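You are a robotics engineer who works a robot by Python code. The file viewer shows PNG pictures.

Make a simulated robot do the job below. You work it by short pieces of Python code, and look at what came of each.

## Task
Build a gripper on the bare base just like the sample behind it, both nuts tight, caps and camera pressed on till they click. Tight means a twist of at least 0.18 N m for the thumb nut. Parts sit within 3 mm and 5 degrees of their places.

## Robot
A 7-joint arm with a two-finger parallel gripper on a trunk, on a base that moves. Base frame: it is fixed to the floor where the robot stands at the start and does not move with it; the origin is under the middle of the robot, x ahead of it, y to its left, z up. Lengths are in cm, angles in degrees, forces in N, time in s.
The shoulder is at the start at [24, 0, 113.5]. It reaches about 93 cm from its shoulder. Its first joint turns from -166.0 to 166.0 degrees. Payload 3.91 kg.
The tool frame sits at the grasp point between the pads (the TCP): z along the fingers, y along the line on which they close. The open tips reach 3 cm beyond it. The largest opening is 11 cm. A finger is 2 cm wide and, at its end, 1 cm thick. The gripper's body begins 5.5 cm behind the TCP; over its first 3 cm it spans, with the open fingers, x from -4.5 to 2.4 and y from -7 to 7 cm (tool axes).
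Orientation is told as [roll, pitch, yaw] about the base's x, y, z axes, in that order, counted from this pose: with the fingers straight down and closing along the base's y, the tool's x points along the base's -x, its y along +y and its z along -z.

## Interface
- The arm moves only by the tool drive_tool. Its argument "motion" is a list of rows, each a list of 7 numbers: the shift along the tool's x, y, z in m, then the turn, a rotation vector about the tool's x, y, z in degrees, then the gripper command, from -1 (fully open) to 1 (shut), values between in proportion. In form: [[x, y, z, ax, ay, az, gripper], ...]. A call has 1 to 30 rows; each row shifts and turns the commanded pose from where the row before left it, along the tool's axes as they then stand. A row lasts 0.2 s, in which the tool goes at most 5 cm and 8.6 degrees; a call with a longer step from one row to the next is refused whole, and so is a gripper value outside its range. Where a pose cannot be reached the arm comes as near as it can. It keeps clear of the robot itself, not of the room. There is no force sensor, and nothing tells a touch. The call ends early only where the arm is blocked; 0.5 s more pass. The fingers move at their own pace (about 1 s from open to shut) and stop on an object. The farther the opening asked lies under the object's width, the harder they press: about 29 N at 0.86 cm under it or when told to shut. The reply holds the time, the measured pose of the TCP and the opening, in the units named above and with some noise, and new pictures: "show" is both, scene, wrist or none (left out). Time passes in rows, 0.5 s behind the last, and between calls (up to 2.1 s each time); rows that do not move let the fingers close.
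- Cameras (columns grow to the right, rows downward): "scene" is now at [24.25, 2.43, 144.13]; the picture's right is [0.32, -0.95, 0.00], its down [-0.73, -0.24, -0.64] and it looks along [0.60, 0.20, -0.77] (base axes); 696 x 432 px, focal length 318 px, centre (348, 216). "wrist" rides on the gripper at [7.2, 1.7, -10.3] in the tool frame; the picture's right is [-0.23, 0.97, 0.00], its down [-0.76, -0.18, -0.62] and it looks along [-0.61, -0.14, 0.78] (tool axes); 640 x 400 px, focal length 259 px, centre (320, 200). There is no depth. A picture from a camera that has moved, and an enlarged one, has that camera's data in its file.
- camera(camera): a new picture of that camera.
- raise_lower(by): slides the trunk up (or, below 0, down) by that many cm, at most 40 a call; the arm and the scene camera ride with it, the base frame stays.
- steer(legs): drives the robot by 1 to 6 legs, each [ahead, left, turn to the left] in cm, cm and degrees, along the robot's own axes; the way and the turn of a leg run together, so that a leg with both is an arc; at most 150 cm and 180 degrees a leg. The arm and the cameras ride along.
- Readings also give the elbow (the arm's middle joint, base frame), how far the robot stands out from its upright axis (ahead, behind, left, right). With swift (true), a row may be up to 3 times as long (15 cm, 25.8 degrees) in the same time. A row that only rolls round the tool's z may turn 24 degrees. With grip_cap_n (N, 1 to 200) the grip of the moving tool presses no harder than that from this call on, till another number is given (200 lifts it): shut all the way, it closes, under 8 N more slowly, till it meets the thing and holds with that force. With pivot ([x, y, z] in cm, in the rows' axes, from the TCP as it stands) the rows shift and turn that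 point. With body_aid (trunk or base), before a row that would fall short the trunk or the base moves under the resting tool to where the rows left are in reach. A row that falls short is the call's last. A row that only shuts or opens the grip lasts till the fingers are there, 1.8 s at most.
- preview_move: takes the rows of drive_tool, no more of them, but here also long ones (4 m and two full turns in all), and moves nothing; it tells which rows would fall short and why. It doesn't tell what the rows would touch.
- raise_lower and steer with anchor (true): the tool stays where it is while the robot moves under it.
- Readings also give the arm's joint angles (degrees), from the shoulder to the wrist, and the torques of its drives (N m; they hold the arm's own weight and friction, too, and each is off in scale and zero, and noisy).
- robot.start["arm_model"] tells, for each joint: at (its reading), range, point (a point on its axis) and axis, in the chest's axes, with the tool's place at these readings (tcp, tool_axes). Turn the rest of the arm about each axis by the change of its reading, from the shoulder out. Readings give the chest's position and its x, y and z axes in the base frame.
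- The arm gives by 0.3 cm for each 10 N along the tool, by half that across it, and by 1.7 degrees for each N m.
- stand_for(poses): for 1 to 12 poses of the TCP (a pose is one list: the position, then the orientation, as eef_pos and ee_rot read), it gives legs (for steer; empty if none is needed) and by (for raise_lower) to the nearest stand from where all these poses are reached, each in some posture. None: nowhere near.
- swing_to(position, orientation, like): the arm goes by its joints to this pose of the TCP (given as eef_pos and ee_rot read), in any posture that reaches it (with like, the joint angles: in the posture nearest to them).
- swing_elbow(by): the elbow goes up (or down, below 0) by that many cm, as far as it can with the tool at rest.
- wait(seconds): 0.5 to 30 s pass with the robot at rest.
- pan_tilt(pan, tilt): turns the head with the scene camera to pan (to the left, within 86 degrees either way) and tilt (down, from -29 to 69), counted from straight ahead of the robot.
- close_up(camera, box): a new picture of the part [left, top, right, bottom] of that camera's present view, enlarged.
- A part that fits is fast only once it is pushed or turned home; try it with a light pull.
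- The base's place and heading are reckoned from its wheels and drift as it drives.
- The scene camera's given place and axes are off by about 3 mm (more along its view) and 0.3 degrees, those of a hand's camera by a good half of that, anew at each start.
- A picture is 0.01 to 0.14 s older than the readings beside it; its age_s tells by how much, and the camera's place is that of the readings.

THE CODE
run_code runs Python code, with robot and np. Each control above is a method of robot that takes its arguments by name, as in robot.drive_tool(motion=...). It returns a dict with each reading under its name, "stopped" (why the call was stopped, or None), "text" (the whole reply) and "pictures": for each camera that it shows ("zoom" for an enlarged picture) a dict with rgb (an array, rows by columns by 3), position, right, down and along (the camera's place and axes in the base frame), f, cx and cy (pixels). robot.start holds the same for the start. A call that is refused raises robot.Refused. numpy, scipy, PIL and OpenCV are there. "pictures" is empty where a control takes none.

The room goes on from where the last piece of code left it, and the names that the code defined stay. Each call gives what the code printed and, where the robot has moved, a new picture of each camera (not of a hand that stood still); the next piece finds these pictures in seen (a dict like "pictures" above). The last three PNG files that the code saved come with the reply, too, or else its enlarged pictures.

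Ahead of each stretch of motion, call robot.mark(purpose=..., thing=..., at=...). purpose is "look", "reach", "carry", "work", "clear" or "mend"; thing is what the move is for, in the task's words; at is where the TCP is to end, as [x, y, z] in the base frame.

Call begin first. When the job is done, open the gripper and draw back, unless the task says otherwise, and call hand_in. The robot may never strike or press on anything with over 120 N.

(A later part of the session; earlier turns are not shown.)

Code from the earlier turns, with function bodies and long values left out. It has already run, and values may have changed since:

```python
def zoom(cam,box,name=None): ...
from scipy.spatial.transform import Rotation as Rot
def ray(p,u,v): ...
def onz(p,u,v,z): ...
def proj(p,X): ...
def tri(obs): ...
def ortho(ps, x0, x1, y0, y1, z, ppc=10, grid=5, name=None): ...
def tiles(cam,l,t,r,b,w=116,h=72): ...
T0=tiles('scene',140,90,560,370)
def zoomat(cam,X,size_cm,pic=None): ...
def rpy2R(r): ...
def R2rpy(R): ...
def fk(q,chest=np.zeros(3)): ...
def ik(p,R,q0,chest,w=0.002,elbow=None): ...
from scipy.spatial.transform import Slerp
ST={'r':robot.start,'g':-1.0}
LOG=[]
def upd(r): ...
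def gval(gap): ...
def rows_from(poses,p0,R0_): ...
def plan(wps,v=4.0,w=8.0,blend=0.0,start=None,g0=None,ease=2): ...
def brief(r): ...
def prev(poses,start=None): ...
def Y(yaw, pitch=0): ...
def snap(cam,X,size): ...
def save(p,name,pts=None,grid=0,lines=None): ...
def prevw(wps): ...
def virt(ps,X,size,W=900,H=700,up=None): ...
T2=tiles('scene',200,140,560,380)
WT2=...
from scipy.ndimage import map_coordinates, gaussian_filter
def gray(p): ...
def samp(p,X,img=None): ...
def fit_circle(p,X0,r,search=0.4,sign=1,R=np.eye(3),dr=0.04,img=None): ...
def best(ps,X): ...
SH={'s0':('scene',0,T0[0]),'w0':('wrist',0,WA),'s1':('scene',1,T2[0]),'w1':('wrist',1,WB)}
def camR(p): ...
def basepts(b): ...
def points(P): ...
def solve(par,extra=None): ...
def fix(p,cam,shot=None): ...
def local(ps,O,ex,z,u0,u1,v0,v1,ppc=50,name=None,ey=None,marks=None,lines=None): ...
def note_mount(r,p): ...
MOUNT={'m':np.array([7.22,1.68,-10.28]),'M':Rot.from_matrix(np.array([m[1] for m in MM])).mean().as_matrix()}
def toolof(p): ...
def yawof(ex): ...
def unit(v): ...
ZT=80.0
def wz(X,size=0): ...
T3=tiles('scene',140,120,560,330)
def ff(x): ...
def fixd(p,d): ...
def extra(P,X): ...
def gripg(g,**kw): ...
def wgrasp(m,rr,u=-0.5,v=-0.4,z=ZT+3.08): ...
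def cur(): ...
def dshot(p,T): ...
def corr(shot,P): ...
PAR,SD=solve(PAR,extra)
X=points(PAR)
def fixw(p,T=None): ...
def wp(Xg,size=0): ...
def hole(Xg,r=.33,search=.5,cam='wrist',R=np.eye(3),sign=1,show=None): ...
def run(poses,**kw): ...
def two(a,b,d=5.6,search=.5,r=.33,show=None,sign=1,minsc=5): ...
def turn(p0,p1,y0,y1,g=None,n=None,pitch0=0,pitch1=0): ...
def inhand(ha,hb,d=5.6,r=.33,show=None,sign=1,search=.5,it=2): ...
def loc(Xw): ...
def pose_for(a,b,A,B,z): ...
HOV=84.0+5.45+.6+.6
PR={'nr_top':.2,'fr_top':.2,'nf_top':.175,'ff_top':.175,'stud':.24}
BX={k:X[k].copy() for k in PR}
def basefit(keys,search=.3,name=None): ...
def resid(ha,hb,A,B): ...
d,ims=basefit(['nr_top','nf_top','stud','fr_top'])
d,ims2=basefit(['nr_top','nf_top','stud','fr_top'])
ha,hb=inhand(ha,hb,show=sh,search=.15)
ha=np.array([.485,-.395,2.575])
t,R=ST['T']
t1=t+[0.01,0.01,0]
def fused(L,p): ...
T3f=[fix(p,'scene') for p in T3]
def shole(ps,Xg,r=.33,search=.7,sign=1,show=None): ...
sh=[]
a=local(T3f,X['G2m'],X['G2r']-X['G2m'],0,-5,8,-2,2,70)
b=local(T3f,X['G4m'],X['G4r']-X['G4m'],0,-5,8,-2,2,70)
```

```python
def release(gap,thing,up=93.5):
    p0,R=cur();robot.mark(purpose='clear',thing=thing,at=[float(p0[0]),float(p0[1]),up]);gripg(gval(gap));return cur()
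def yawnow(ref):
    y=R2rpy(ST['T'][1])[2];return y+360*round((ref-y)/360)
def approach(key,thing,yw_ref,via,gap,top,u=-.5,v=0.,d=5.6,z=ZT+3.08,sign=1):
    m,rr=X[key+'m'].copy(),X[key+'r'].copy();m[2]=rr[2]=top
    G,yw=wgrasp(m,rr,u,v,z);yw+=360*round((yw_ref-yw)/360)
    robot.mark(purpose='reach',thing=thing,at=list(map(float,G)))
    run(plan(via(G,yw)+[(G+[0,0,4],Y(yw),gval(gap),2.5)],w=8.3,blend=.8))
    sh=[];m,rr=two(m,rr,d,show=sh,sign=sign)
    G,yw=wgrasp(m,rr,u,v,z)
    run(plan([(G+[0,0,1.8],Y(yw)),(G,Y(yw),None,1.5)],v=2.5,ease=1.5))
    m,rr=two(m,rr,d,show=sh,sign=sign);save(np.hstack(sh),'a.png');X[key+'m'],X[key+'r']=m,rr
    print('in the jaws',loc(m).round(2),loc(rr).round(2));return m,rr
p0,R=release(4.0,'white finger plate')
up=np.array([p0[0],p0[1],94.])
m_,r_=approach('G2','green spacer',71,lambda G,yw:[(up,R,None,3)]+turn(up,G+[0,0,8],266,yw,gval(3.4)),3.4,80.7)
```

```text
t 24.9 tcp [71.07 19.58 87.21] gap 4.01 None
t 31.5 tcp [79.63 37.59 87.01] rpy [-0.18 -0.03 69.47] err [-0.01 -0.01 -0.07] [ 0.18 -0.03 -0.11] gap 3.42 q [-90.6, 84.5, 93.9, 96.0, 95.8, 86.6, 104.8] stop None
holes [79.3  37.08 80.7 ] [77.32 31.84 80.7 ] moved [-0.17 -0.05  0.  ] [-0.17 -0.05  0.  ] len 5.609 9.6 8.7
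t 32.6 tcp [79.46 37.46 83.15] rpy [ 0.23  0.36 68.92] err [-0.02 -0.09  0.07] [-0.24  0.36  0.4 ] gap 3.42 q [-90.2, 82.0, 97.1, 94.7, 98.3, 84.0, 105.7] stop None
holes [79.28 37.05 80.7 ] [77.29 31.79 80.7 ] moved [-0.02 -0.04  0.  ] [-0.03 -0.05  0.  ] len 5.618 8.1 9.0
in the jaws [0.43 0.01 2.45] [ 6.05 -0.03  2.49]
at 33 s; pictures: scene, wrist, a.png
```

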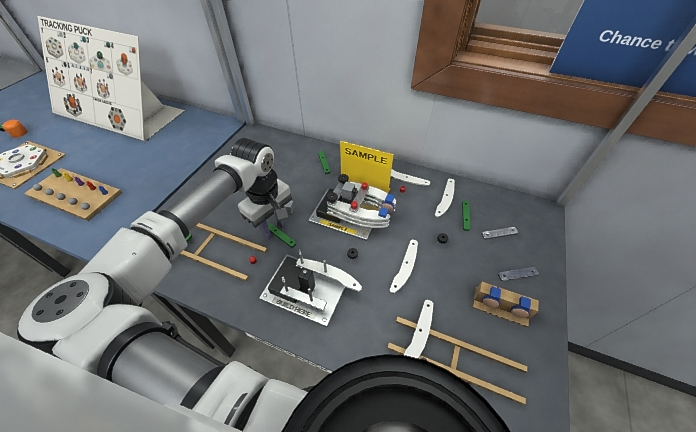

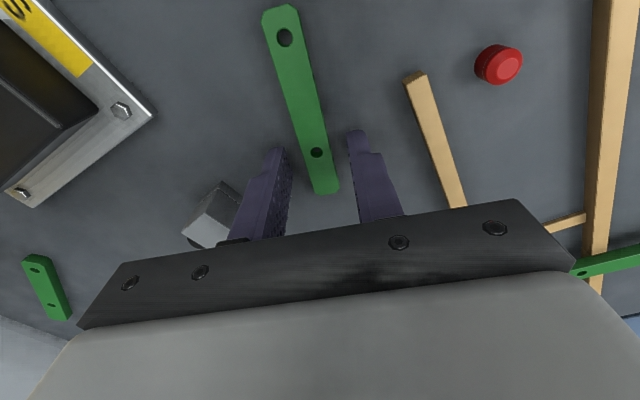

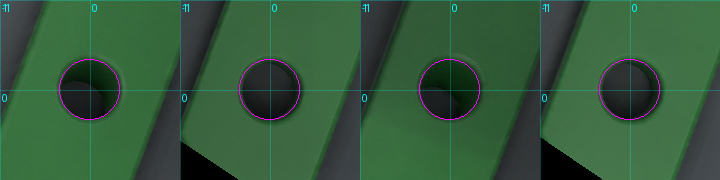

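```python
for k in BX:BX[k]=BX[k]+[-.115,.09,0]
CAMT=MOUNT['m']+MOUNT['M']@PAR['wrist'][:3]
def rescale(a,b,d=5.6):
    s=d/np.linalg.norm(a-b);s=1+(s-1)*.7;return CAMT+(a-CAMT)*s,CAMT+(b-CAMT)*s
def grab(m,rr,d=5.6,sign=1,**kw):
    a,b=loc(m),loc(rr);a[2]=b[2]=(a[2]+b[2])/2;gripg(1.0,**kw)
    sh=[];a,b=inhand(a,b,show=sh,sign=sign,search=.4);H['sh']=sh
    if abs(np.linalg.norm(a-b)-d)>.1: save(np.hstack(sh),'a.png');raise RuntimeError('in-hand holes')
    H['a'],H['b']=rescale(a,b,d);H['d']=d;H['sign']=sign;print('held',H['a'].round(3),H['b'].round(3))
H={}
def align(kA,kB,th,keys,via,thing,seat,gapz=.6):
    """carry to a hover over the pins, measure, correct while sinking to just over the taller pin"""
    ha,hb=H['a'],H['b'];top=max(BX[kA][2],BX[kB][2])+th
    t,R,yw=pose_for(ha,hb,BX[kA],BX[kB],top+gapz)
    robot.mark(purpose='carry',thing=thing,at=[float(t[0]),float(t[1]),float(seat+th+ha[2])])
    run(plan(via(t,yw)+[(t+[0,0,1.3],R),(t,R,None,1.2)],w=8.3,blend=.8))
    sh=H['sh'];a,b=inhand(ha,hb,show=sh,search=.2,sign=H['sign']);save(np.hstack(sh),'b.png')
    if np.linalg.norm(b-hb)>.08: print('the part may have slipped');raise RuntimeError('slip')
    d,ims=basefit(keys);resid(ha,hb,BX[kA]+d,BX[kB]+d)
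    t,R,_=pose_for(ha,hb,BX[kA]+d,BX[kB]+d,top+.15)
    run(plan([(t,R)],v=.5,ease=1))
    d,ims2=basefit(keys);e=resid(ha,hb,BX[kA]+d,BX[kB]+d);save(np.vstack([np.hstack(ims),np.hstack(ims2)]),'a.png')
    H.update(A=BX[kA]+d,B=BX[kB]+d,th=th,seat=seat,top=top,e=e);return e
def insert(above=.03):
    t0,R0_=ST['T'];t,R,_=pose_for(H['a'],H['b'],H['A'],H['B'],H['top']-.15)
    R=Slerp([0,1],Rot.from_matrix([R0_,R]))(.5).as_matrix();t[:2]=t0[:2]+(t[:2]-t0[:2])*.8
    t1=t.copy();t1[2]=H['seat']+H['th']+H['a'][2]+above
    run(plan([(t,R,None,.5),(t-[0,0,1.0],R,None,.7),(t1,R,None,1.5)],ease=1))
    p=wp(ST['T'][0]+ST['T'][1]@np.array([2.5,0,2.5]),16)
    t,R=ST['T'];save(p,'c.png',pts=[t+R@H['a'],t+R@H['b']])
grab(m_,r_)
p0,R=cur()
e=align('ff_top','fr_top',.7,['nr_top','nf_top','stud','fr_top'],lambda t,yw:[(p0+[0,0,3],R,None,2.5),(np.array([78.5,35,94.5]),Y(100))]+turn([78.5,35,94.5],t+[0,0,1.6],100,yw),'green spacer, far side',84.6)
if e<.07: insert()
```

```text
t 33.6 tcp [79.47 37.52 83.18] gap 1.54 None
in hand [ 0.453 -0.003  2.471] [ 6.081 -0.038  2.471] len 5.628 6.8 8.8
held [0.476 0.003 2.425] [ 6.085 -0.032  2.425]
t 39.8 tcp [70.6  19.56 92.99] rpy [ -0.06   0.44 -93.82] err [-0.01 -0.04 -0.19] [ 0.06  0.44 -0.03] gap 1.54 q [-96.7, 87.2, 89.6, 133.3, 92.1, 92.5, -122.6] stop None
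in hand [ 0.371 -0.     2.425] [ 6.188 -0.075  2.425] len 5.817 3.1 4.1
the part may have slipped
Traceback (most recent call last):
  File "code38", line 34, in <module>
    e=align('ff_top','fr_top',.7,['nr_top','nf_top','stud','fr_top'],lambda t,yw:[(p0+[0,0,3],R,None,2.5),(np.array([78.5,35,94.5]),Y(100))]+turn([78.5,35,94.5],t+[0,0,1.6],100,yw),'green spacer, far side',84.6)
  File "code38", line 19, in align
    if np.linalg.norm(b-hb)>.08: print('the part may have slipped');raise RuntimeError('slip')
                                                                    ^^^^^^^^^^^^^^^^^^^^^^^^^^
RuntimeError: slip
at 40 s; pictures: scene, wrist, b.png
```

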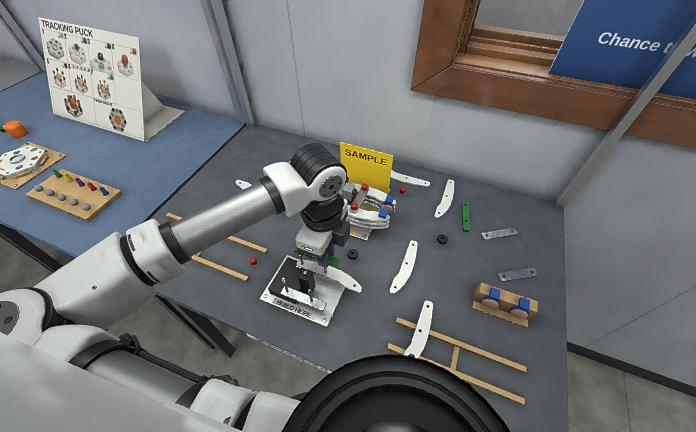

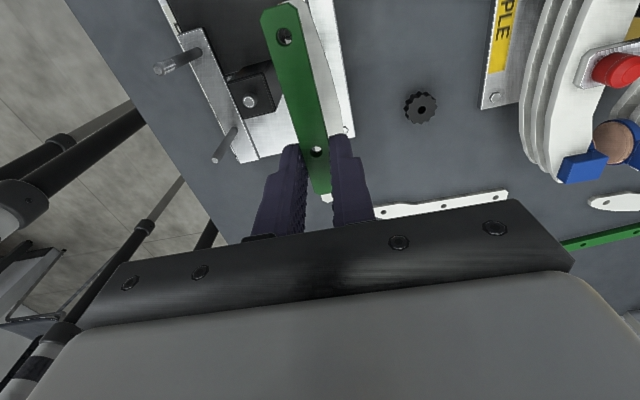

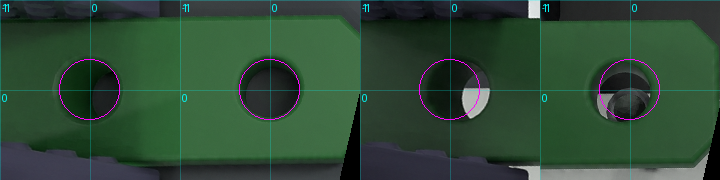

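```python
OUT={'G':[(-3,-.5),(-2.7,-.8),(6.4,-.8),(6.7,-.5),(6.7,.5),(6.4,.8),(-2.7,.8),(-3,.5),(-3,-.5)],
 'W':[(-8.45,1.1),(-8.3,.4),(-7.2,-.3),(-5.2,-1.05),(-3,-1.55),(-.2,-1.7),(2.7,-1.45),(6.4,-.87),(6.8,-.5),(6.8,.5),(6.4,.9),(-3.2,.9),(-4.9,1.5),(-8.1,1.5),(-8.45,1.1)]}
OUT['Wn']=[(u,-v) for u,v in OUT['W']]
def heldview(kind,name=None,u0=-2,u1=7.5,ppc=90):
    t,R=ST['T'];A=t+R@H['a'];B=t+R@H['b'];ex=unit(B-A);ey=np.cross(-R[:,2],ex);ey=unit(ey)
    ps=[wp(A+ex*u,5) for u in np.arange(u0+1.5,u1,2.2)]+[wp(A+ex*3,20)]
    return local(ps,A,ex,0,u0,u1,-2,2,ppc,name,ey=ey,marks=[(0,0,.36),(H['d'],0,.36)],lines=[OUT[kind]])
heldview('G','a.png')
d,ims=basefit(['nr_top','nf_top','stud','fr_top']);resid(H['a'],H['b'],BX['ff_top']+d,BX['fr_top']+d);save(np.hstack(ims),'b.png')
```

```text
base offset [0.026 0.019 0.   ] 4.9
residual [-0.037 -0.046  1.665] [-0.039 -0.038  1.158]
at 40 s; pictures: a.png, b.png
```

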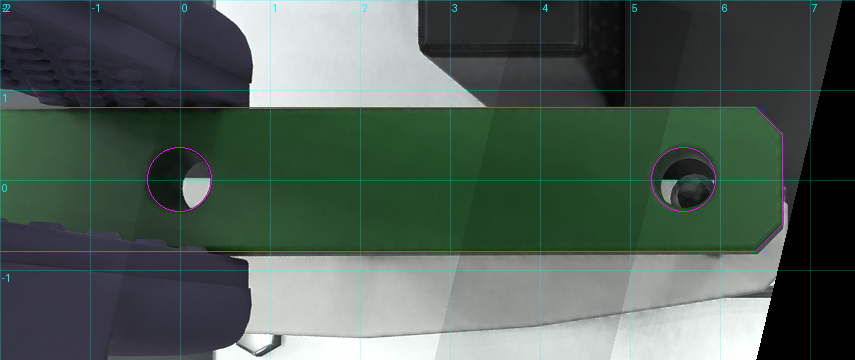

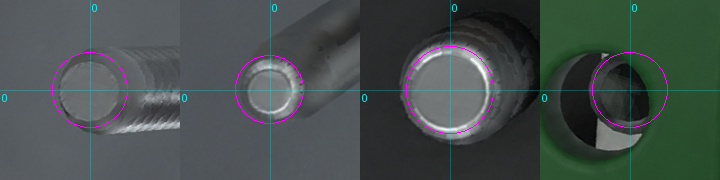

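```python
OUT['S']=None
def endfit(kind):
    """shift of the held part's near end against its expected outline"""
    t,R=ST['T'];A=t+R@H['a'];B=t+R@H['b'];ex=unit(B-A);ey=unit(np.cross(-R[:,2],ex));O=np.array(OUT[kind]);P=[];N=[]
    for a,b in zip(O[:-1],O[1:]):
        L=np.linalg.norm(b-a)
        for s in np.arange(.04,L,.06):
            q=a+(b-a)*s/L
            if q[0]>H['d']-.3:P.append(q);N.append([(b-a)[1]/L,-(b-a)[0]/L])
    P=np.array(P);N=np.array(N);p=wp(B+ex*.4,5);ch=[gaussian_filter(p['rgb'][...,i].astype(float),1) for i in range(3)]
    g=np.linspace(-.3,.3,41);D=np.stack(np.meshgrid(g,g,indexing='ij'),-1)[:,:,None]
    W=lambda q:A+q[...,:1]*ex+q[...,1:]*ey
    e=np.sqrt(sum((samp(p,W(P+D+N*.025),c)-samp(p,W(P+D-N*.025),c))**2 for c in ch));sc=(e**.5).mean(-1)
    i,j=np.unravel_index(sc.argmax(),sc.shape);return np.array([g[i],g[j]])
def measure(kA,kB,keys):
    d,ims=basefit(keys);e=resid(H['a'],H['b'],BX[kA]+d,BX[kB]+d);H.update(A=BX[kA]+d,B=BX[kB]+d,e=e);return e,np.hstack(ims)
def align(kind,kA,kB,th,keys,via,thing,seat,gapz=.6):
    ha,hb=H['a'],H['b'];top=max(BX[kA][2],BX[kB][2])+th;H.update(th=th,seat=seat,top=top);e0=endfit(kind)
    t,R,yw=pose_for(ha,hb,BX[kA],BX[kB],top+gapz)
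    robot.mark(purpose='carry',thing=thing,at=[float(t[0]),float(t[1]),float(seat+th+ha[2])])
    run(plan(via(t,yw)+[(t+[0,0,1.3],R),(t,R,None,1.2)],w=8.3,blend=.8))
    e1=endfit(kind);print('outline',e0,e1);heldview(kind,'b.png')
    if np.linalg.norm(e1-e0)>.07: raise RuntimeError('slip?')
    e,im=measure(kA,kB,keys);save(im,'a.png')
    if e>.085:
        t,R,_=pose_for(ha,hb,H['A'],H['B'],top+.15);run(plan([(t,R)],v=.5,ease=1))
        e,im2=measure(kA,kB,keys);save(np.vstack([im,im2]),'a.png')
    return e
def insert(above=.03):
    t0,R0_=ST['T'];t,R,_=pose_for(H['a'],H['b'],H['A'],H['B'],H['top']+.05)
    R=Slerp([0,1],Rot.from_matrix([R0_,R]))(.6).as_matrix();t[:2]=((H['A']+H['B'])/2-R@((H['a']+H['b'])/2))[:2];t[2]=min(t[2],t0[2]-.05)
    t1=t.copy();t1[2]=H['seat']+H['th']+H['a'][2]+above
    run(plan([(t,R,None,.5),(t-[0,0,1.1],R,None,.7),(t1,R,None,1.5)],ease=1))
    t,R=ST['T'];p=wp(t+R@np.array([3,0,2.5]),18);save(p,'c.png',pts=[t+R@H['a'],t+R@H['b']])
H.update(th=.7,seat=84.6,top=BX['fr_top'][2]+.7)
e,_=measure('ff_top','fr_top',['nr_top','nf_top','stud']);print(endfit('G'))
insert();print(endfit('G'))
```

```text
base offset [0.026 0.019 0.   ] 5.4
residual [-0.037 -0.046  1.665] [-0.039 -0.038  1.158]
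[ 0.015 -0.015]
t 41.5 tcp [70.69 19.55 87.85] rpy [  0.18  -0.06 -93.88] err [ 0.05 -0.06  0.1 ] [-0.2  -0.24  0.04] gap 1.54 q [-97.2, 83.4, 96.8, 132.4, 99.5, 89.3, -121.7] stop None
[0.015 0.   ]
at 41 s; pictures: scene, wrist, c.png
```

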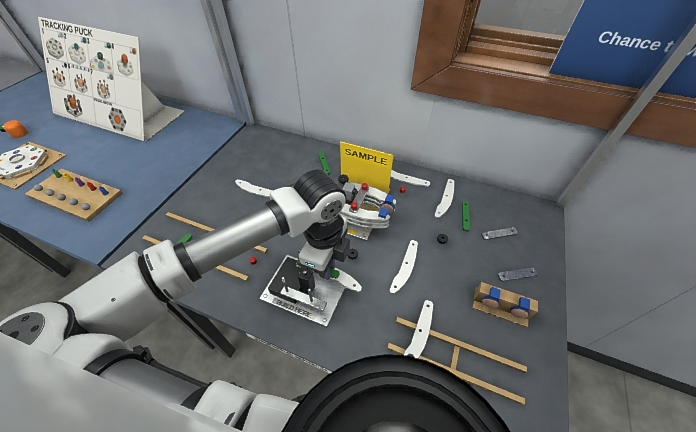

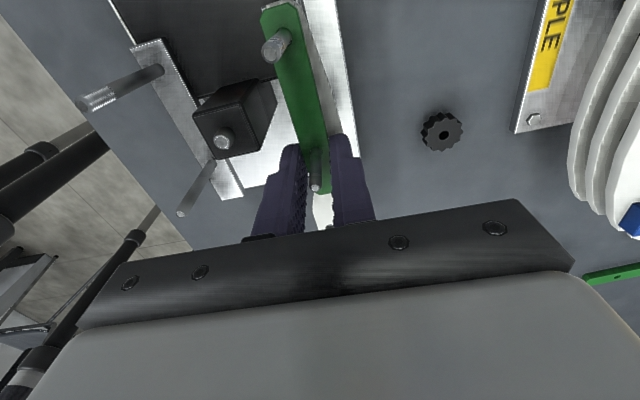

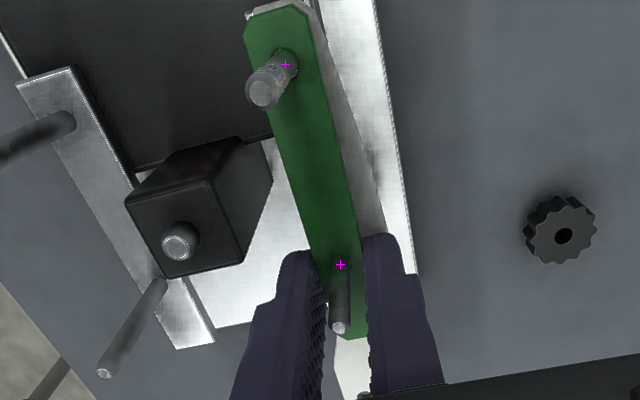

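```python
p0,R=release(3.0,'green spacer')
up=np.array([p0[0],p0[1],94.])
m_,r_=approach('W6','white finger plate',89,lambda G,yw:[(up,R,None,3)]+turn(up,[80,38,94],266,140,gval(4))+[(G+[0,0,7],Y(yw),gval(4.4))],4.4,80.6,v=-.4)
```

```text
t 42.2 tcp [70.69 19.55 87.85] gap 3.02 None
t 48.2 tcp [90.47 48.33 87.02] rpy [ 0.15 -0.05 89.69] err [-0.09  0.07 -0.06] [-0.15 -0.05 -0.41] gap 4.34 q [-66.9, 85.5, 91.8, 48.2, 92.2, 85.7, 109.0] stop None
holes [90.93 47.79 80.6 ] [90.85 42.21 80.6 ] moved [-0.02  0.03  0.  ] [-0.03  0.04  0.  ] len 5.586 17.3 19.8
t 49.3 tcp [90.47 48.3  83.01] rpy [ 0.12 -0.1  89.25] err [-0.07 -0.   -0.07] [-0.12 -0.1  -0.09] gap 4.34 q [-65.8, 82.5, 93.2, 45.7, 93.3, 82.6, 110.5] stop None
holes [90.89 47.73 80.6 ] [90.8  42.15 80.6 ] moved [-0.04 -0.07  0.  ] [-0.04 -0.05  0.  ] len 5.574 14.0 19.9
in the jaws [ 0.57 -0.43  2.41] [ 6.14 -0.42  2.4 ]
at 49 s; pictures: scene, wrist, a.png
```

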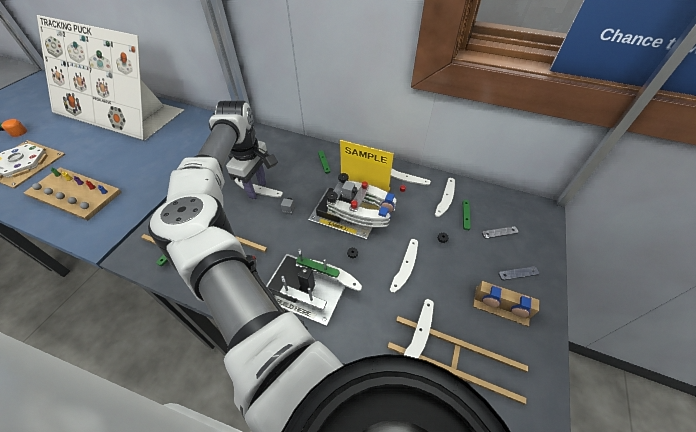

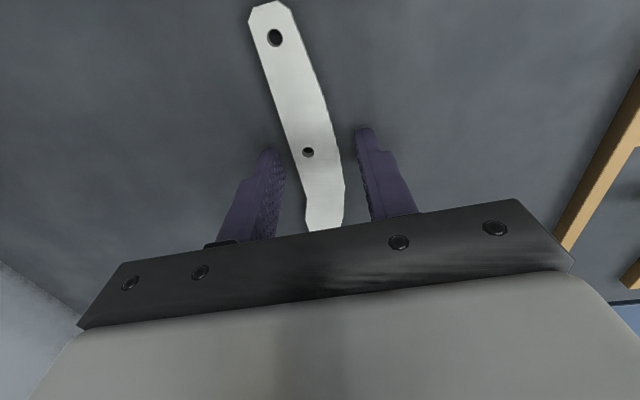

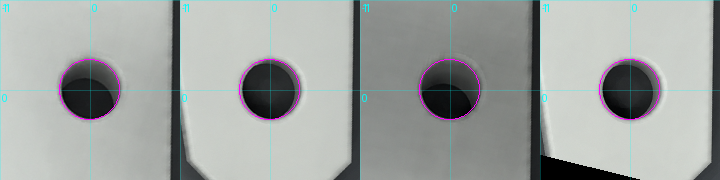

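```python
grab(m_,r_)
p0,R=cur()
KF=['nr_top','nf_top','stud']
e=align('W','ff_top','fr_top',.6,KF,lambda t,yw:[(p0+[0,0,3],R,None,2.5),(np.array([86,44,94.5]),Y(115))]+turn([86,44,94.5],t+[0,0,1.6],115,yw),'white finger plate, far side, third layer',85.3)
if e<.085: insert();print(endfit('W'))
```

```text
t 50.3 tcp [90.47 48.29 83.02] gap 2.49 None
in hand [ 0.571 -0.357  2.403] [ 6.134 -0.351  2.403] len 5.564 12.8 19.1
held [ 0.541 -0.367  2.461] [ 6.13  -0.361  2.461]
t 56.1 tcp [70.84 19.73 93.15] rpy [  0.09  -0.23 -93.89] err [-0.15  0.21  0.03] [-0.09 -0.23  0.46] gap 2.49 q [-96.8, 87.0, 90.0, 132.6, 92.1, 91.8, -121.9] stop None
outline [-0.015  0.   ] [-0.015  0.015]
base offset [0.109 0.007 0.   ] 4.6
residual [-0.247  0.202  1.776] [-0.203  0.188  1.203]
t 57.0 tcp [71.13 19.45 92.71] rpy [  0.09  -0.09 -93.33] err [ 0.03 -0.08  0.04] [-0.09 -0.09 -0.1 ] gap 2.49 q [-96.2, 86.9, 90.6, 132.5, 92.7, 91.5, -122.9] stop None
base offset [ 0.112 -0.06   0.   ] 5.3
residual [ 0.035 -0.015  1.34 ] [ 0.025 -0.026  0.78 ]
t 58.4 tcp [71.04 19.44 88.44] rpy [  0.08  -0.1  -93.37] err [-0.05 -0.02  0.05] [-0.04 -0.06 -0.01] gap 2.49 q [-96.3, 84.3, 97.0, 131.8, 98.8, 88.5, -122.5] stop None
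[-0.015  0.015]
at 58 s; pictures: scene, wrist, b.png, a.png, c.png
```

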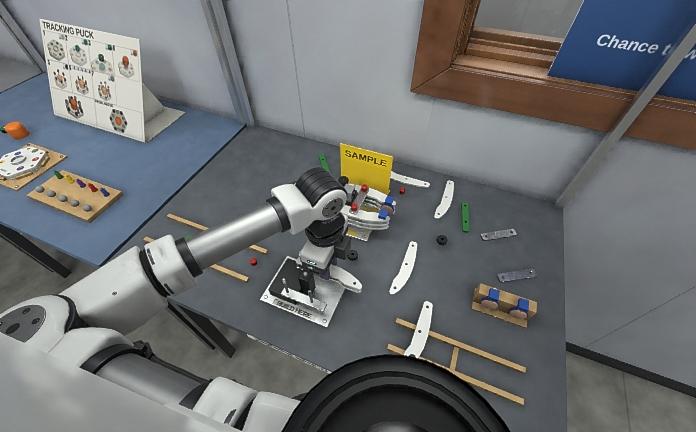

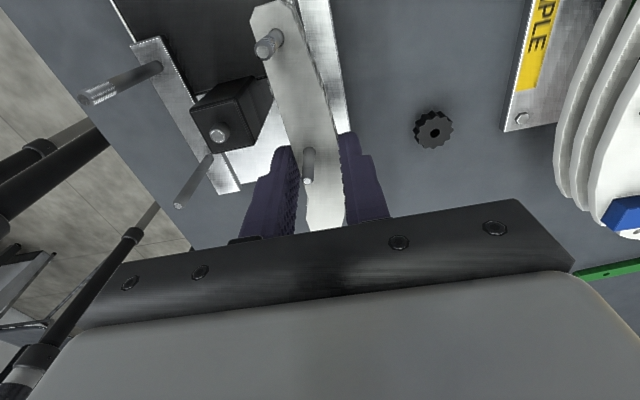

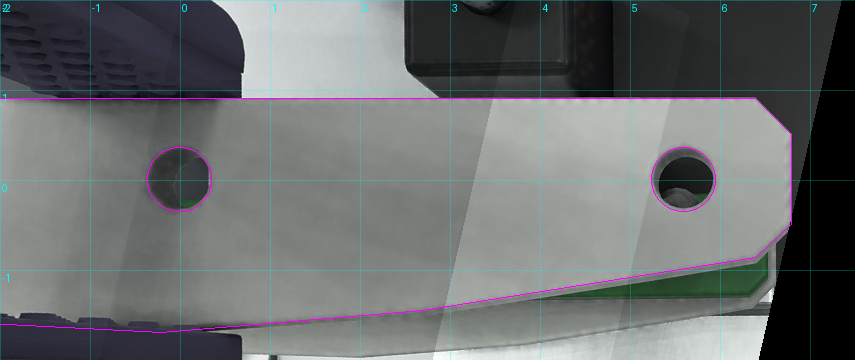

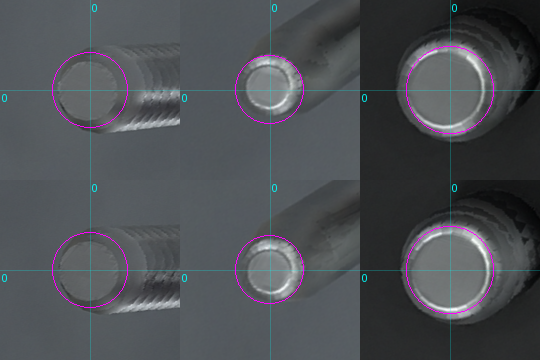

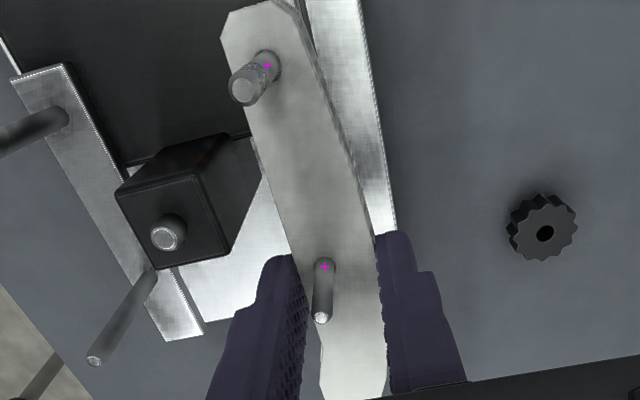

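```python
def fixshot(p,shot):
    o,Q=corr(shot,PAR);q=dict(p);q['position']=o;q['right'],q['down'],q['along']=(Q@camR(p)).T;return q
T0f=[fixshot(p,'s0') for p in T0];w2=fixshot(SH['w2'][2],'w2')
sh=[]
for k,uv0,uvw in(('G1m',(69.9,56.8),(543,142)),('G1r',(64.3,57.5),(628,129))):
    g=onz(T0f[0],*proj(T0[0],[*uv0,80.8]),81.7);c=shole(T0f,g,show=sh)
    g2=onz(w2,*uvw,81.7);c2,_=fit_circle(w2,g2,.33,.4,dr=.1)
    p=best(T0f,c);X[k],e=tri([(p,*proj(p,c)),(w2,*proj(w2,c2))]);print(k,c,c2,X[k],e)
print(np.linalg.norm(X['G1m']-X['G1r']));save(np.hstack(sh),'a.png')
```

```text
G1m [68.304 56.322 81.7  ] [68.193 56.304 81.7  ] [68.248 56.252 81.777] [0.003, 0.003]
G1r [62.748 57.025 81.7  ] [62.629 57.009 81.7  ] [62.702 56.957 81.772] [0.004, 0.004]
5.591194845670353
at 58 s; pictures: a.png
```

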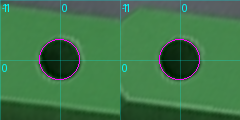

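```python
p0,R=release(4.0,'white finger plate')
up=np.array([p0[0],p0[1],94.])
m_,r_=approach('G1','green spacer',353,lambda G,yw:[(up,R,None,3),((70,36,94),Y(305),gval(3.6)),(G+[0,0,7],Y(yw),gval(3.4))],3.4,81.7,z=84.1)
```

```text
t 59.2 tcp [71.05 19.49 88.43] gap 4.03 None
t 63.0 tcp [68.84 56.17 88.14] rpy [ 0.18  0.02 -7.42] err [ 0.1  -0.02  0.04] [-0.18  0.02  0.16] gap 3.41 q [-99.8, 86.2, 91.4, 75.0, 93.5, 87.6, -147.8] stop None
holes [68.16 56.37 81.7 ] [62.56 57.07 81.7 ] moved [-0.09  0.12  0.  ] [-0.14  0.11  0.  ] len 5.64 7.5 8.1
t 64.3 tcp [68.68 56.34 84.07] rpy [-0.04 -0.06 -7.14] err [ 0.02  0.03 -0.03] [ 0.04 -0.06 -0.  ] gap 3.41 q [-99.4, 83.2, 93.6, 73.2, 95.4, 84.6, -147.0] stop None
holes [68.21 56.32 81.7 ] [62.61 57.02 81.7 ] moved [ 0.05 -0.05  0.  ] [ 0.04 -0.05  0.  ] len 5.649 7.5 8.9
in the jaws [ 0.46 -0.07  2.37] [ 6.11 -0.07  2.36]
at 64 s; pictures: scene, wrist, a.png
```

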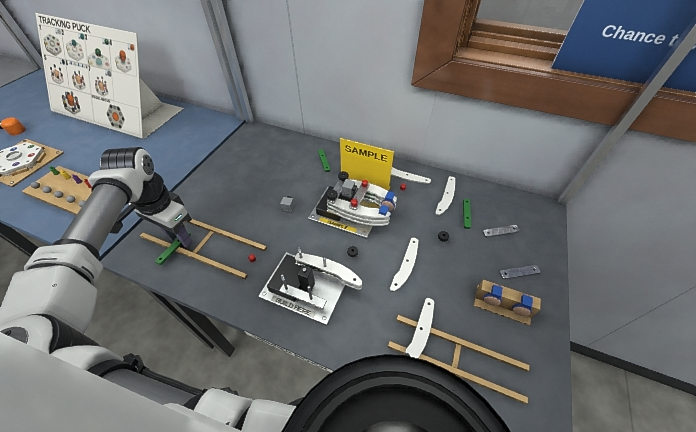

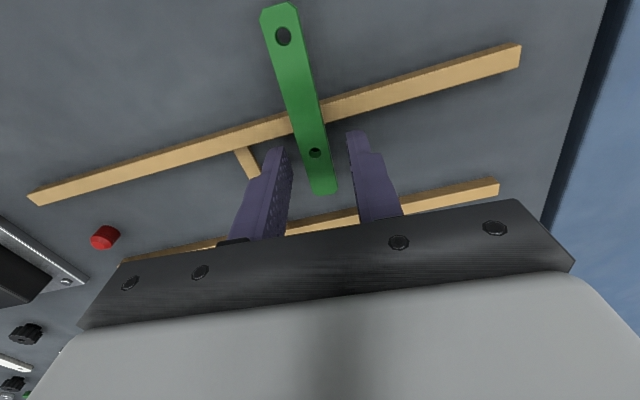

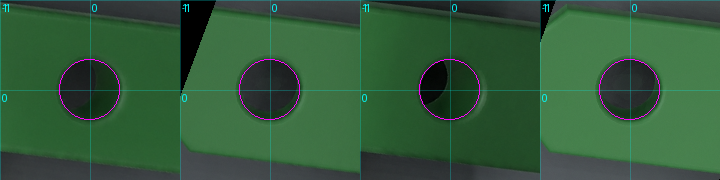

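```python
T4=tiles('scene',250,130,560,370);T4f=[fix(p,'scene') for p in T4]
Vb=virt(T4f,(70,18,85),16,1100,800);save(Vb,'a.png',grid=100)
Vsm=virt(T4f,(91,19.5,87),20,1100,800);save(Vsm,'b.png',grid=100)
WT2f=[fixshot(p,'w1') for p in WT2];Vsw=virt(WT2f,(91,19,88),19,1100,900);save(Vsw,'c.png',grid=100)
```

```text
at 64 s; pictures: a.png, b.png, c.png
```

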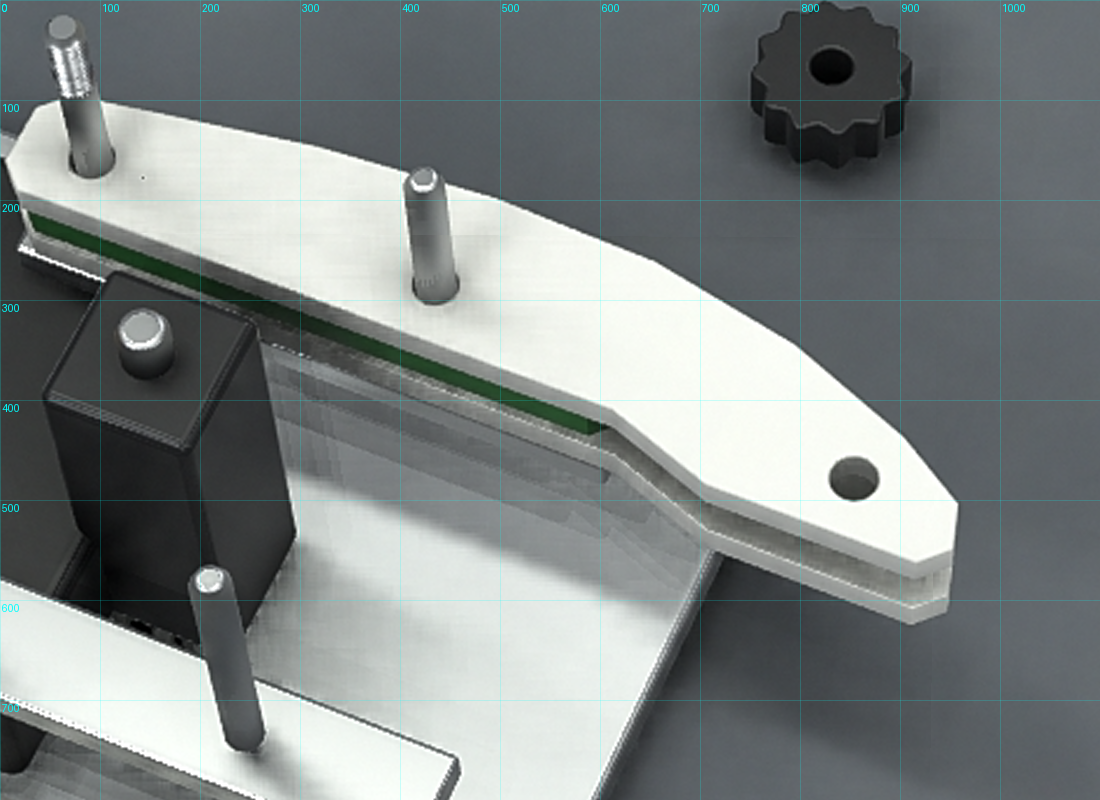

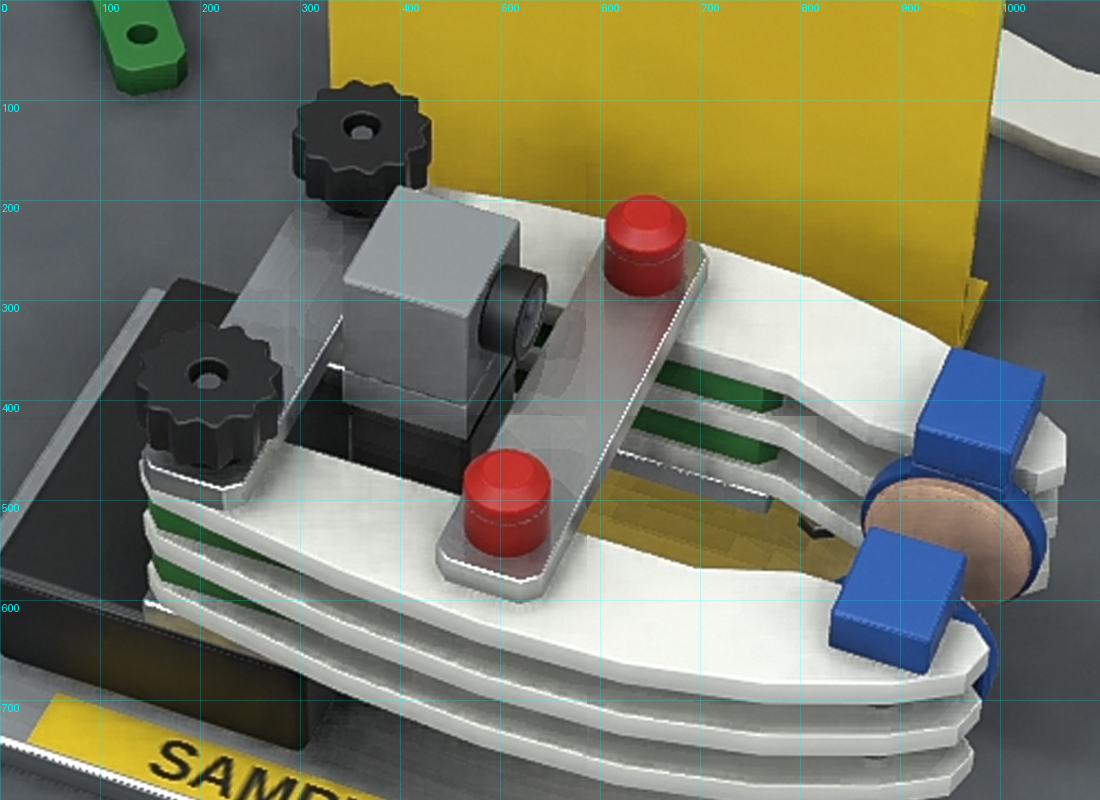

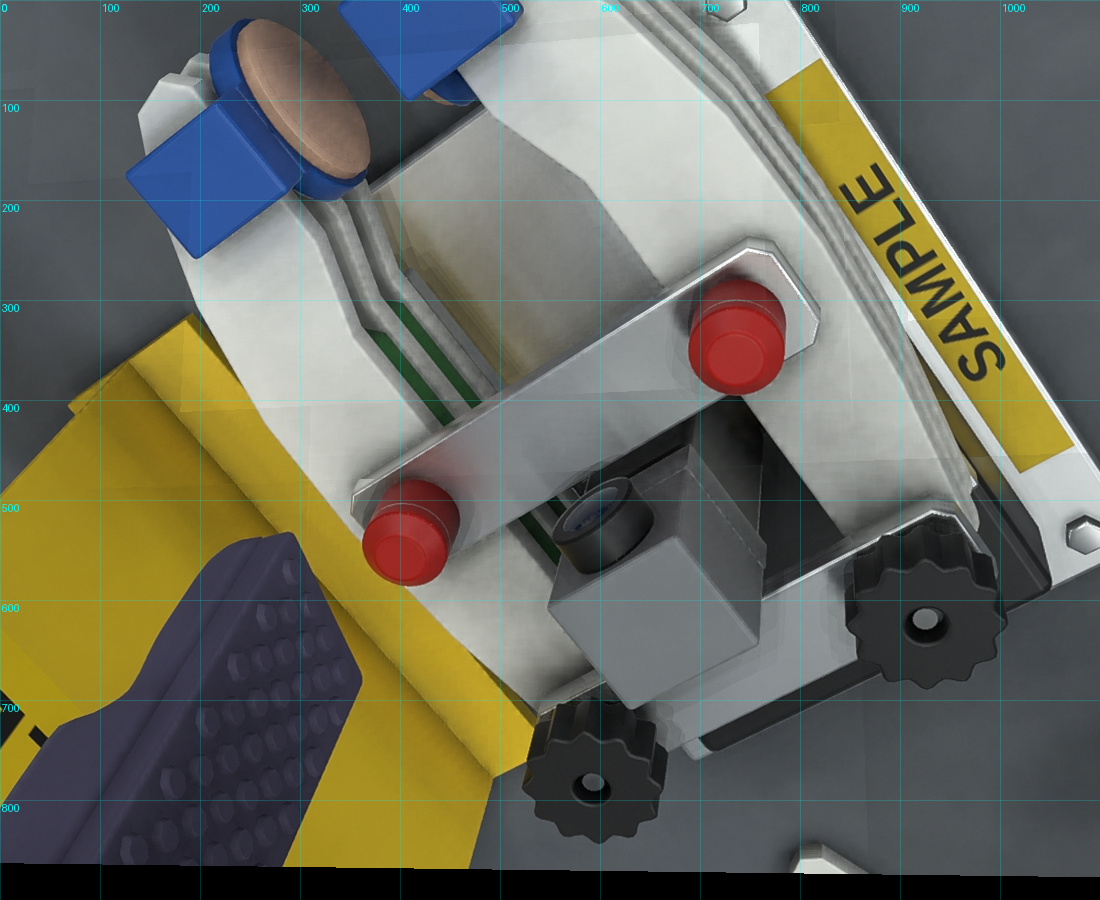

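```python
def zat(p,u,v,xy):
    o,d=ray(p,u,v);s=((np.array(xy[:2])-o[:2])@d[:2])/(d[:2]@d[:2]);return o[2]+s*d[2]
a=onz(Vb,913,606,84.6);print('pitch',zat(Vb,918,563,a)-84.6,'th',84.6-zat(Vb,910,624,a))
a=onz(Vb,707,527,84.6);print('pitch',zat(Vb,706,484,a)-84.6)
a=onz(Vb,424,180,88.9);print('top',zat(Vb,436,285,a))
SP={}
for k,(a,b) in {'cap_n':((507,470),(737,357)),'cap_f':((646,213),(403,552)),'nut_n':((209,374),(927,625)),'nut_f':((362,126),(591,789)),'pin_n':((209,381),(926,618)),'pin_f':((362,133),(593,782)),
 'cam_nf':((467,313),(676,535)),'cam_ff':((520,218),(547,605)),'cam_nr':((343,278),(759,645)),'cam_fr':((399,185),(632,710)),
 'pad_f_or':((952,347),(197,259)),'pad_f_of':((1046,373),(125,175)),'pad_f_if':((1009,451),(219,101)),'pad_f_ir':((914,424),(291,188)),
 'bar_nf':((519,582),(772,252)),'bar_nr':((448,560),(820,315)),'notch_n':((696,568),(588,181)),'notch_f':((789,375),(363,329))}.items():
    SP[k],e=tri([(Vsm,*a),(Vsw,*b)]);print(k,SP[k],e)
```

```text
pitch 1.3497775676303405 th 0.5819563977371445
pitch 1.3172028664511402
top 86.01565802507042
cap_n [86.885 19.002 89.571] [0.007, 0.007]
cap_f [93.53  18.522 89.7  ] [0.032, 0.032]
nut_n [87.246 24.583 89.699] [0.008, 0.008]
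nut_f [94.105 24.198 89.633] [0.008, 0.008]
pin_n [87.249 24.585 89.506] [0.003, 0.003]
pin_f [94.07  24.184 89.485] [0.002, 0.002]
cam_nf [89.102 20.467 90.762] [0.019, 0.019]
cam_ff [91.612 20.309 90.769] [0.036, 0.036]
cam_nr [89.293 22.833 90.691] [0.01, 0.01]
cam_fr [91.764 22.66  90.746] [0.012, 0.012]
pad_f_or [93.294 12.68  88.438] [0.003, 0.003]
pad_f_of [93.217 10.931 88.432] [0.007, 0.007]
pad_f_if [90.985 11.081 88.623] [0.005, 0.005]
pad_f_ir [91.038 12.803 88.661] [0.017, 0.017]
bar_nf [85.813 18.399 88.038] [0.02, 0.02]
bar_nr [85.822 19.689 88.121] [0.019, 0.019]
notch_n [87.56  15.762 87.501] [0.022, 0.022]
notch_f [92.138 15.365 87.941] [0.0, 0.0]
at 64 s; pictures: none, as the robot has not moved
```

```python
for k in BX:BX[k]=BX[k]+[.04,-.01,0]
m_=onz(fixw(ST['w']),*proj(fixw(ST['w']),m_),81.8);r_=onz(fixw(ST['w']),*proj(fixw(ST['w']),r_),81.8)
robot.mark(purpose='reach',thing='green spacer',at=list(map(float,ST['T'][0])))
grab(m_,r_)
p0,R=cur()
e=align('G','ff_top','fr_top',.8,KF,lambda t,yw:[(p0+[0,0,3],R,None,2.5),(np.array([69.5,48,93.5]),Y(335)),(np.array([70.5,30,95]),Y(285))],'green spacer, far side, fourth layer',86.0)
if e<.085: insert();print(endfit('G'))
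```

```text
t 65.0 tcp [68.68 56.34 84.07] gap 1.55 None
in hand [0.526 0.004 2.265] [ 6.131 -0.034  2.265] len 5.605 6.2 8.6
held [0.53  0.005 2.257] [ 6.131 -0.033  2.257]
t 68.6 tcp [70.54 19.42 93.14] rpy [ -0.06  -0.02 -93.56] err [-0.1  -0.12  0.02] [ 0.06 -0.02 -0.31] gap 1.55 q [-96.8, 89.4, 89.5, 133.3, 90.1, 90.8, -122.9] stop None
outline [-0.03   0.015] [ 0.    -0.045]
base offset [-0.045 -0.052  0.   ] 5.7
residual [-0.065 -0.069  1.973] [-0.095 -0.066  1.42 ]
t 69.3 tcp [70.73 19.59 92.69] rpy [ -0.04  -0.06 -94.11] err [0.12 0.1  0.02] [ 0.04 -0.06  0.24] gap 1.55 q [-96.7, 89.1, 90.2, 132.9, 90.8, 90.5, -122.0] stop None
base offset [-0.034 -0.041  0.   ] 5.6
residual [0.113 0.087 1.52 ] [0.137 0.087 0.964]
at 69 s; pictures: scene, wrist, b.png, a.png
```

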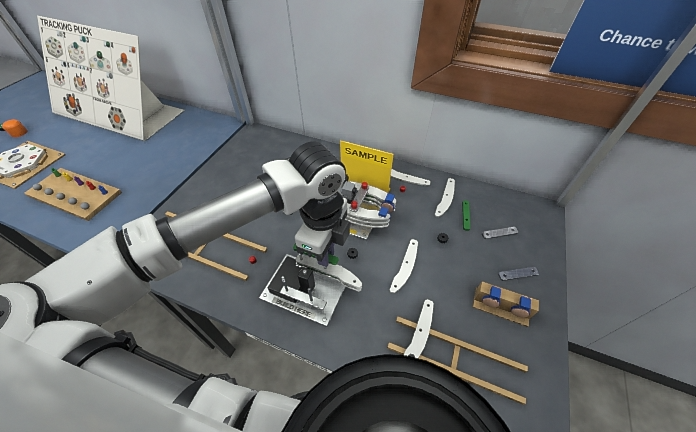

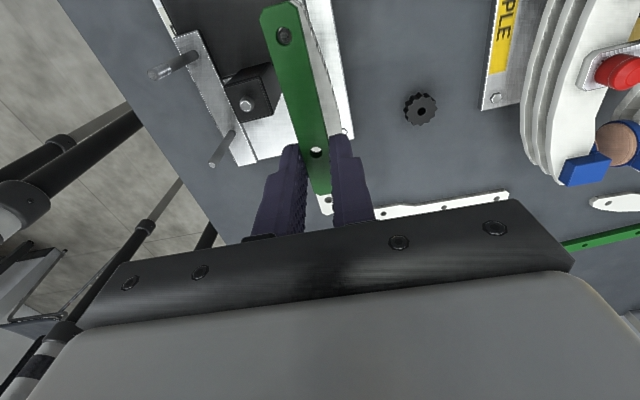

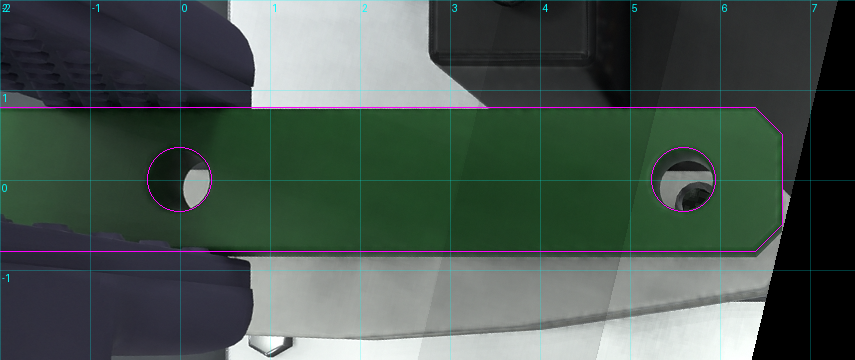

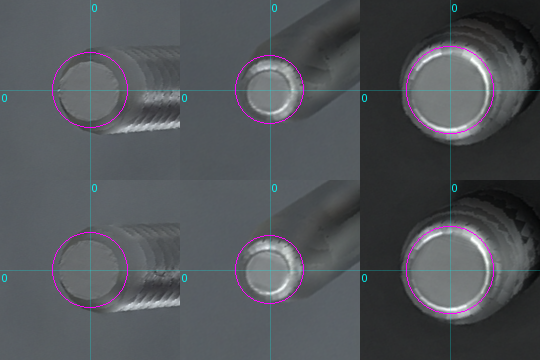

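```python
def nudge(gain=.8,dz=0.):
    t0,R0_=ST['T'];t,R,_=pose_for(H['a'],H['b'],H['A'],H['B'],0)
    R=Slerp([0,1],Rot.from_matrix([R0_,R]))(.6).as_matrix();mid=(H['a']+H['b'])/2
    c0=t0+R0_@mid;c=c0.copy();c[:2]+=((H['A']+H['B'])/2-c0)[:2]*gain;c[2]+=dz
    run([(c-R@mid,R,ST['g'])])
nudge(.8)
e,im=measure('ff_top','fr_top',KF);save(im,'a.png')
def insert(above=.03,gain=.6):
    t0,R0_=ST['T'];t,R,_=pose_for(H['a'],H['b'],H['A'],H['B'],H['top']+.05)
    R=Slerp([0,1],Rot.from_matrix([R0_,R]))(.5).as_matrix();mid=(H['a']+H['b'])/2
    c=t0+R0_@mid;c[:2]+=((H['A']+H['B'])/2-c)[:2]*gain;t[:2]=(c-R@mid)[:2];t[2]=min(t[2],t0[2]-.05)
    t1=t.copy();t1[2]=H['seat']+H['th']+H['a'][2]+above
    run(plan([(t,R,None,.5),(t-[0,0,1.0],R,None,.7),(t1,R,None,1.5)],ease=1))
    t,R=ST['T'];p=wp(t+R@np.array([3,0,2.5]),18);save(p,'c.png',pts=[t+R@H['a'],t+R@H['b']])
if e<.085: insert();print(endfit('G'))
```

```text
t 69.9 tcp [70.64 19.56 92.63] rpy [ -0.05  -0.03 -94.04] err [ 0.01  0.04 -0.05] [ 0.04 -0.01  0.07] gap 1.55 q [-96.8, 89.1, 90.2, 133.1, 90.8, 90.5, -122.2] stop None
base offset [ 0.026 -0.019  0.   ] 5.2
residual [-0.034  0.032  1.467] [-0.017  0.032  0.914]
t 71.3 tcp [70.67 19.49 89.06] rpy [ -0.05  -0.06 -94.06] err [ 0.01 -0.05 -0.03] [ 0.02 -0.04  0.1 ] gap 1.55 q [-96.7, 86.9, 95.7, 132.7, 96.1, 87.9, -122.2] stop None
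[ 0.   -0.03]
at 71 s; pictures: scene, wrist, a.png, c.png
```

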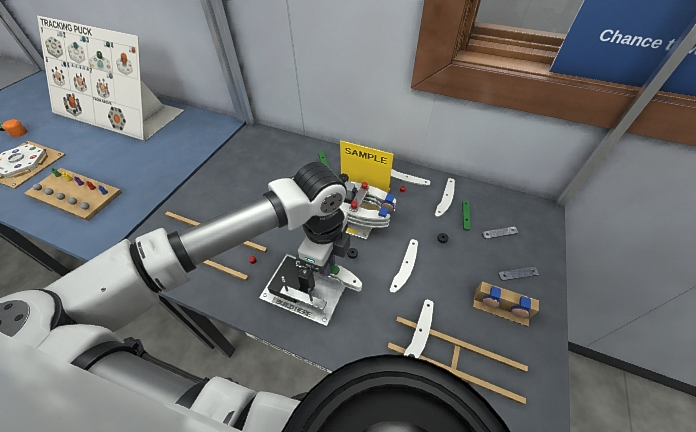

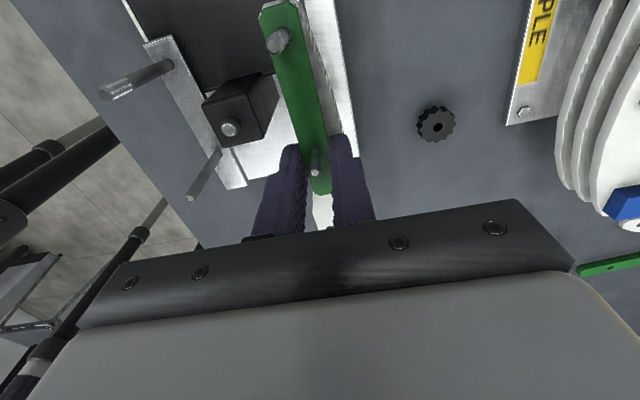

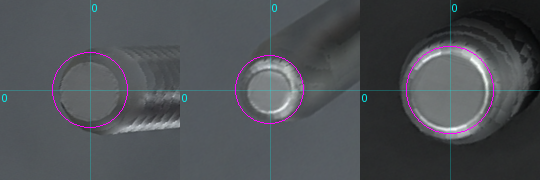

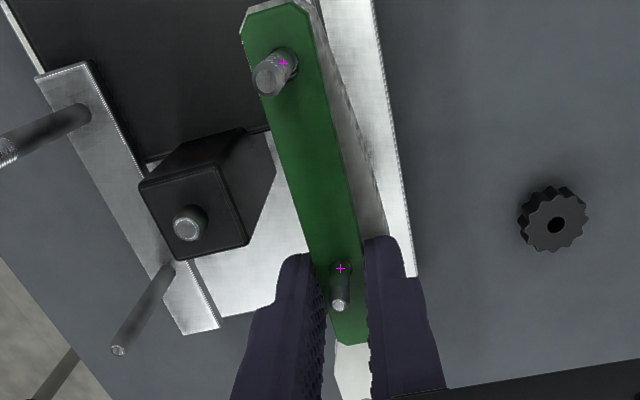

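```python
Va=virt(T0f,(101,18,88),30,900,700);Vc=virt(T3f,(101,18,88),30,900,700);save(Va,'a.png',grid=100);save(Vc,'b.png',grid=100)
print(X['W4m'],X['W4r'],X['W3m'],X['W3r'])
```

```text
[108.915  10.24   80.595] [108.535   4.656  80.595] [105.424  -1.665  80.595] [111.014  -2.006  80.595]
at 71 s; pictures: a.png, b.png
```

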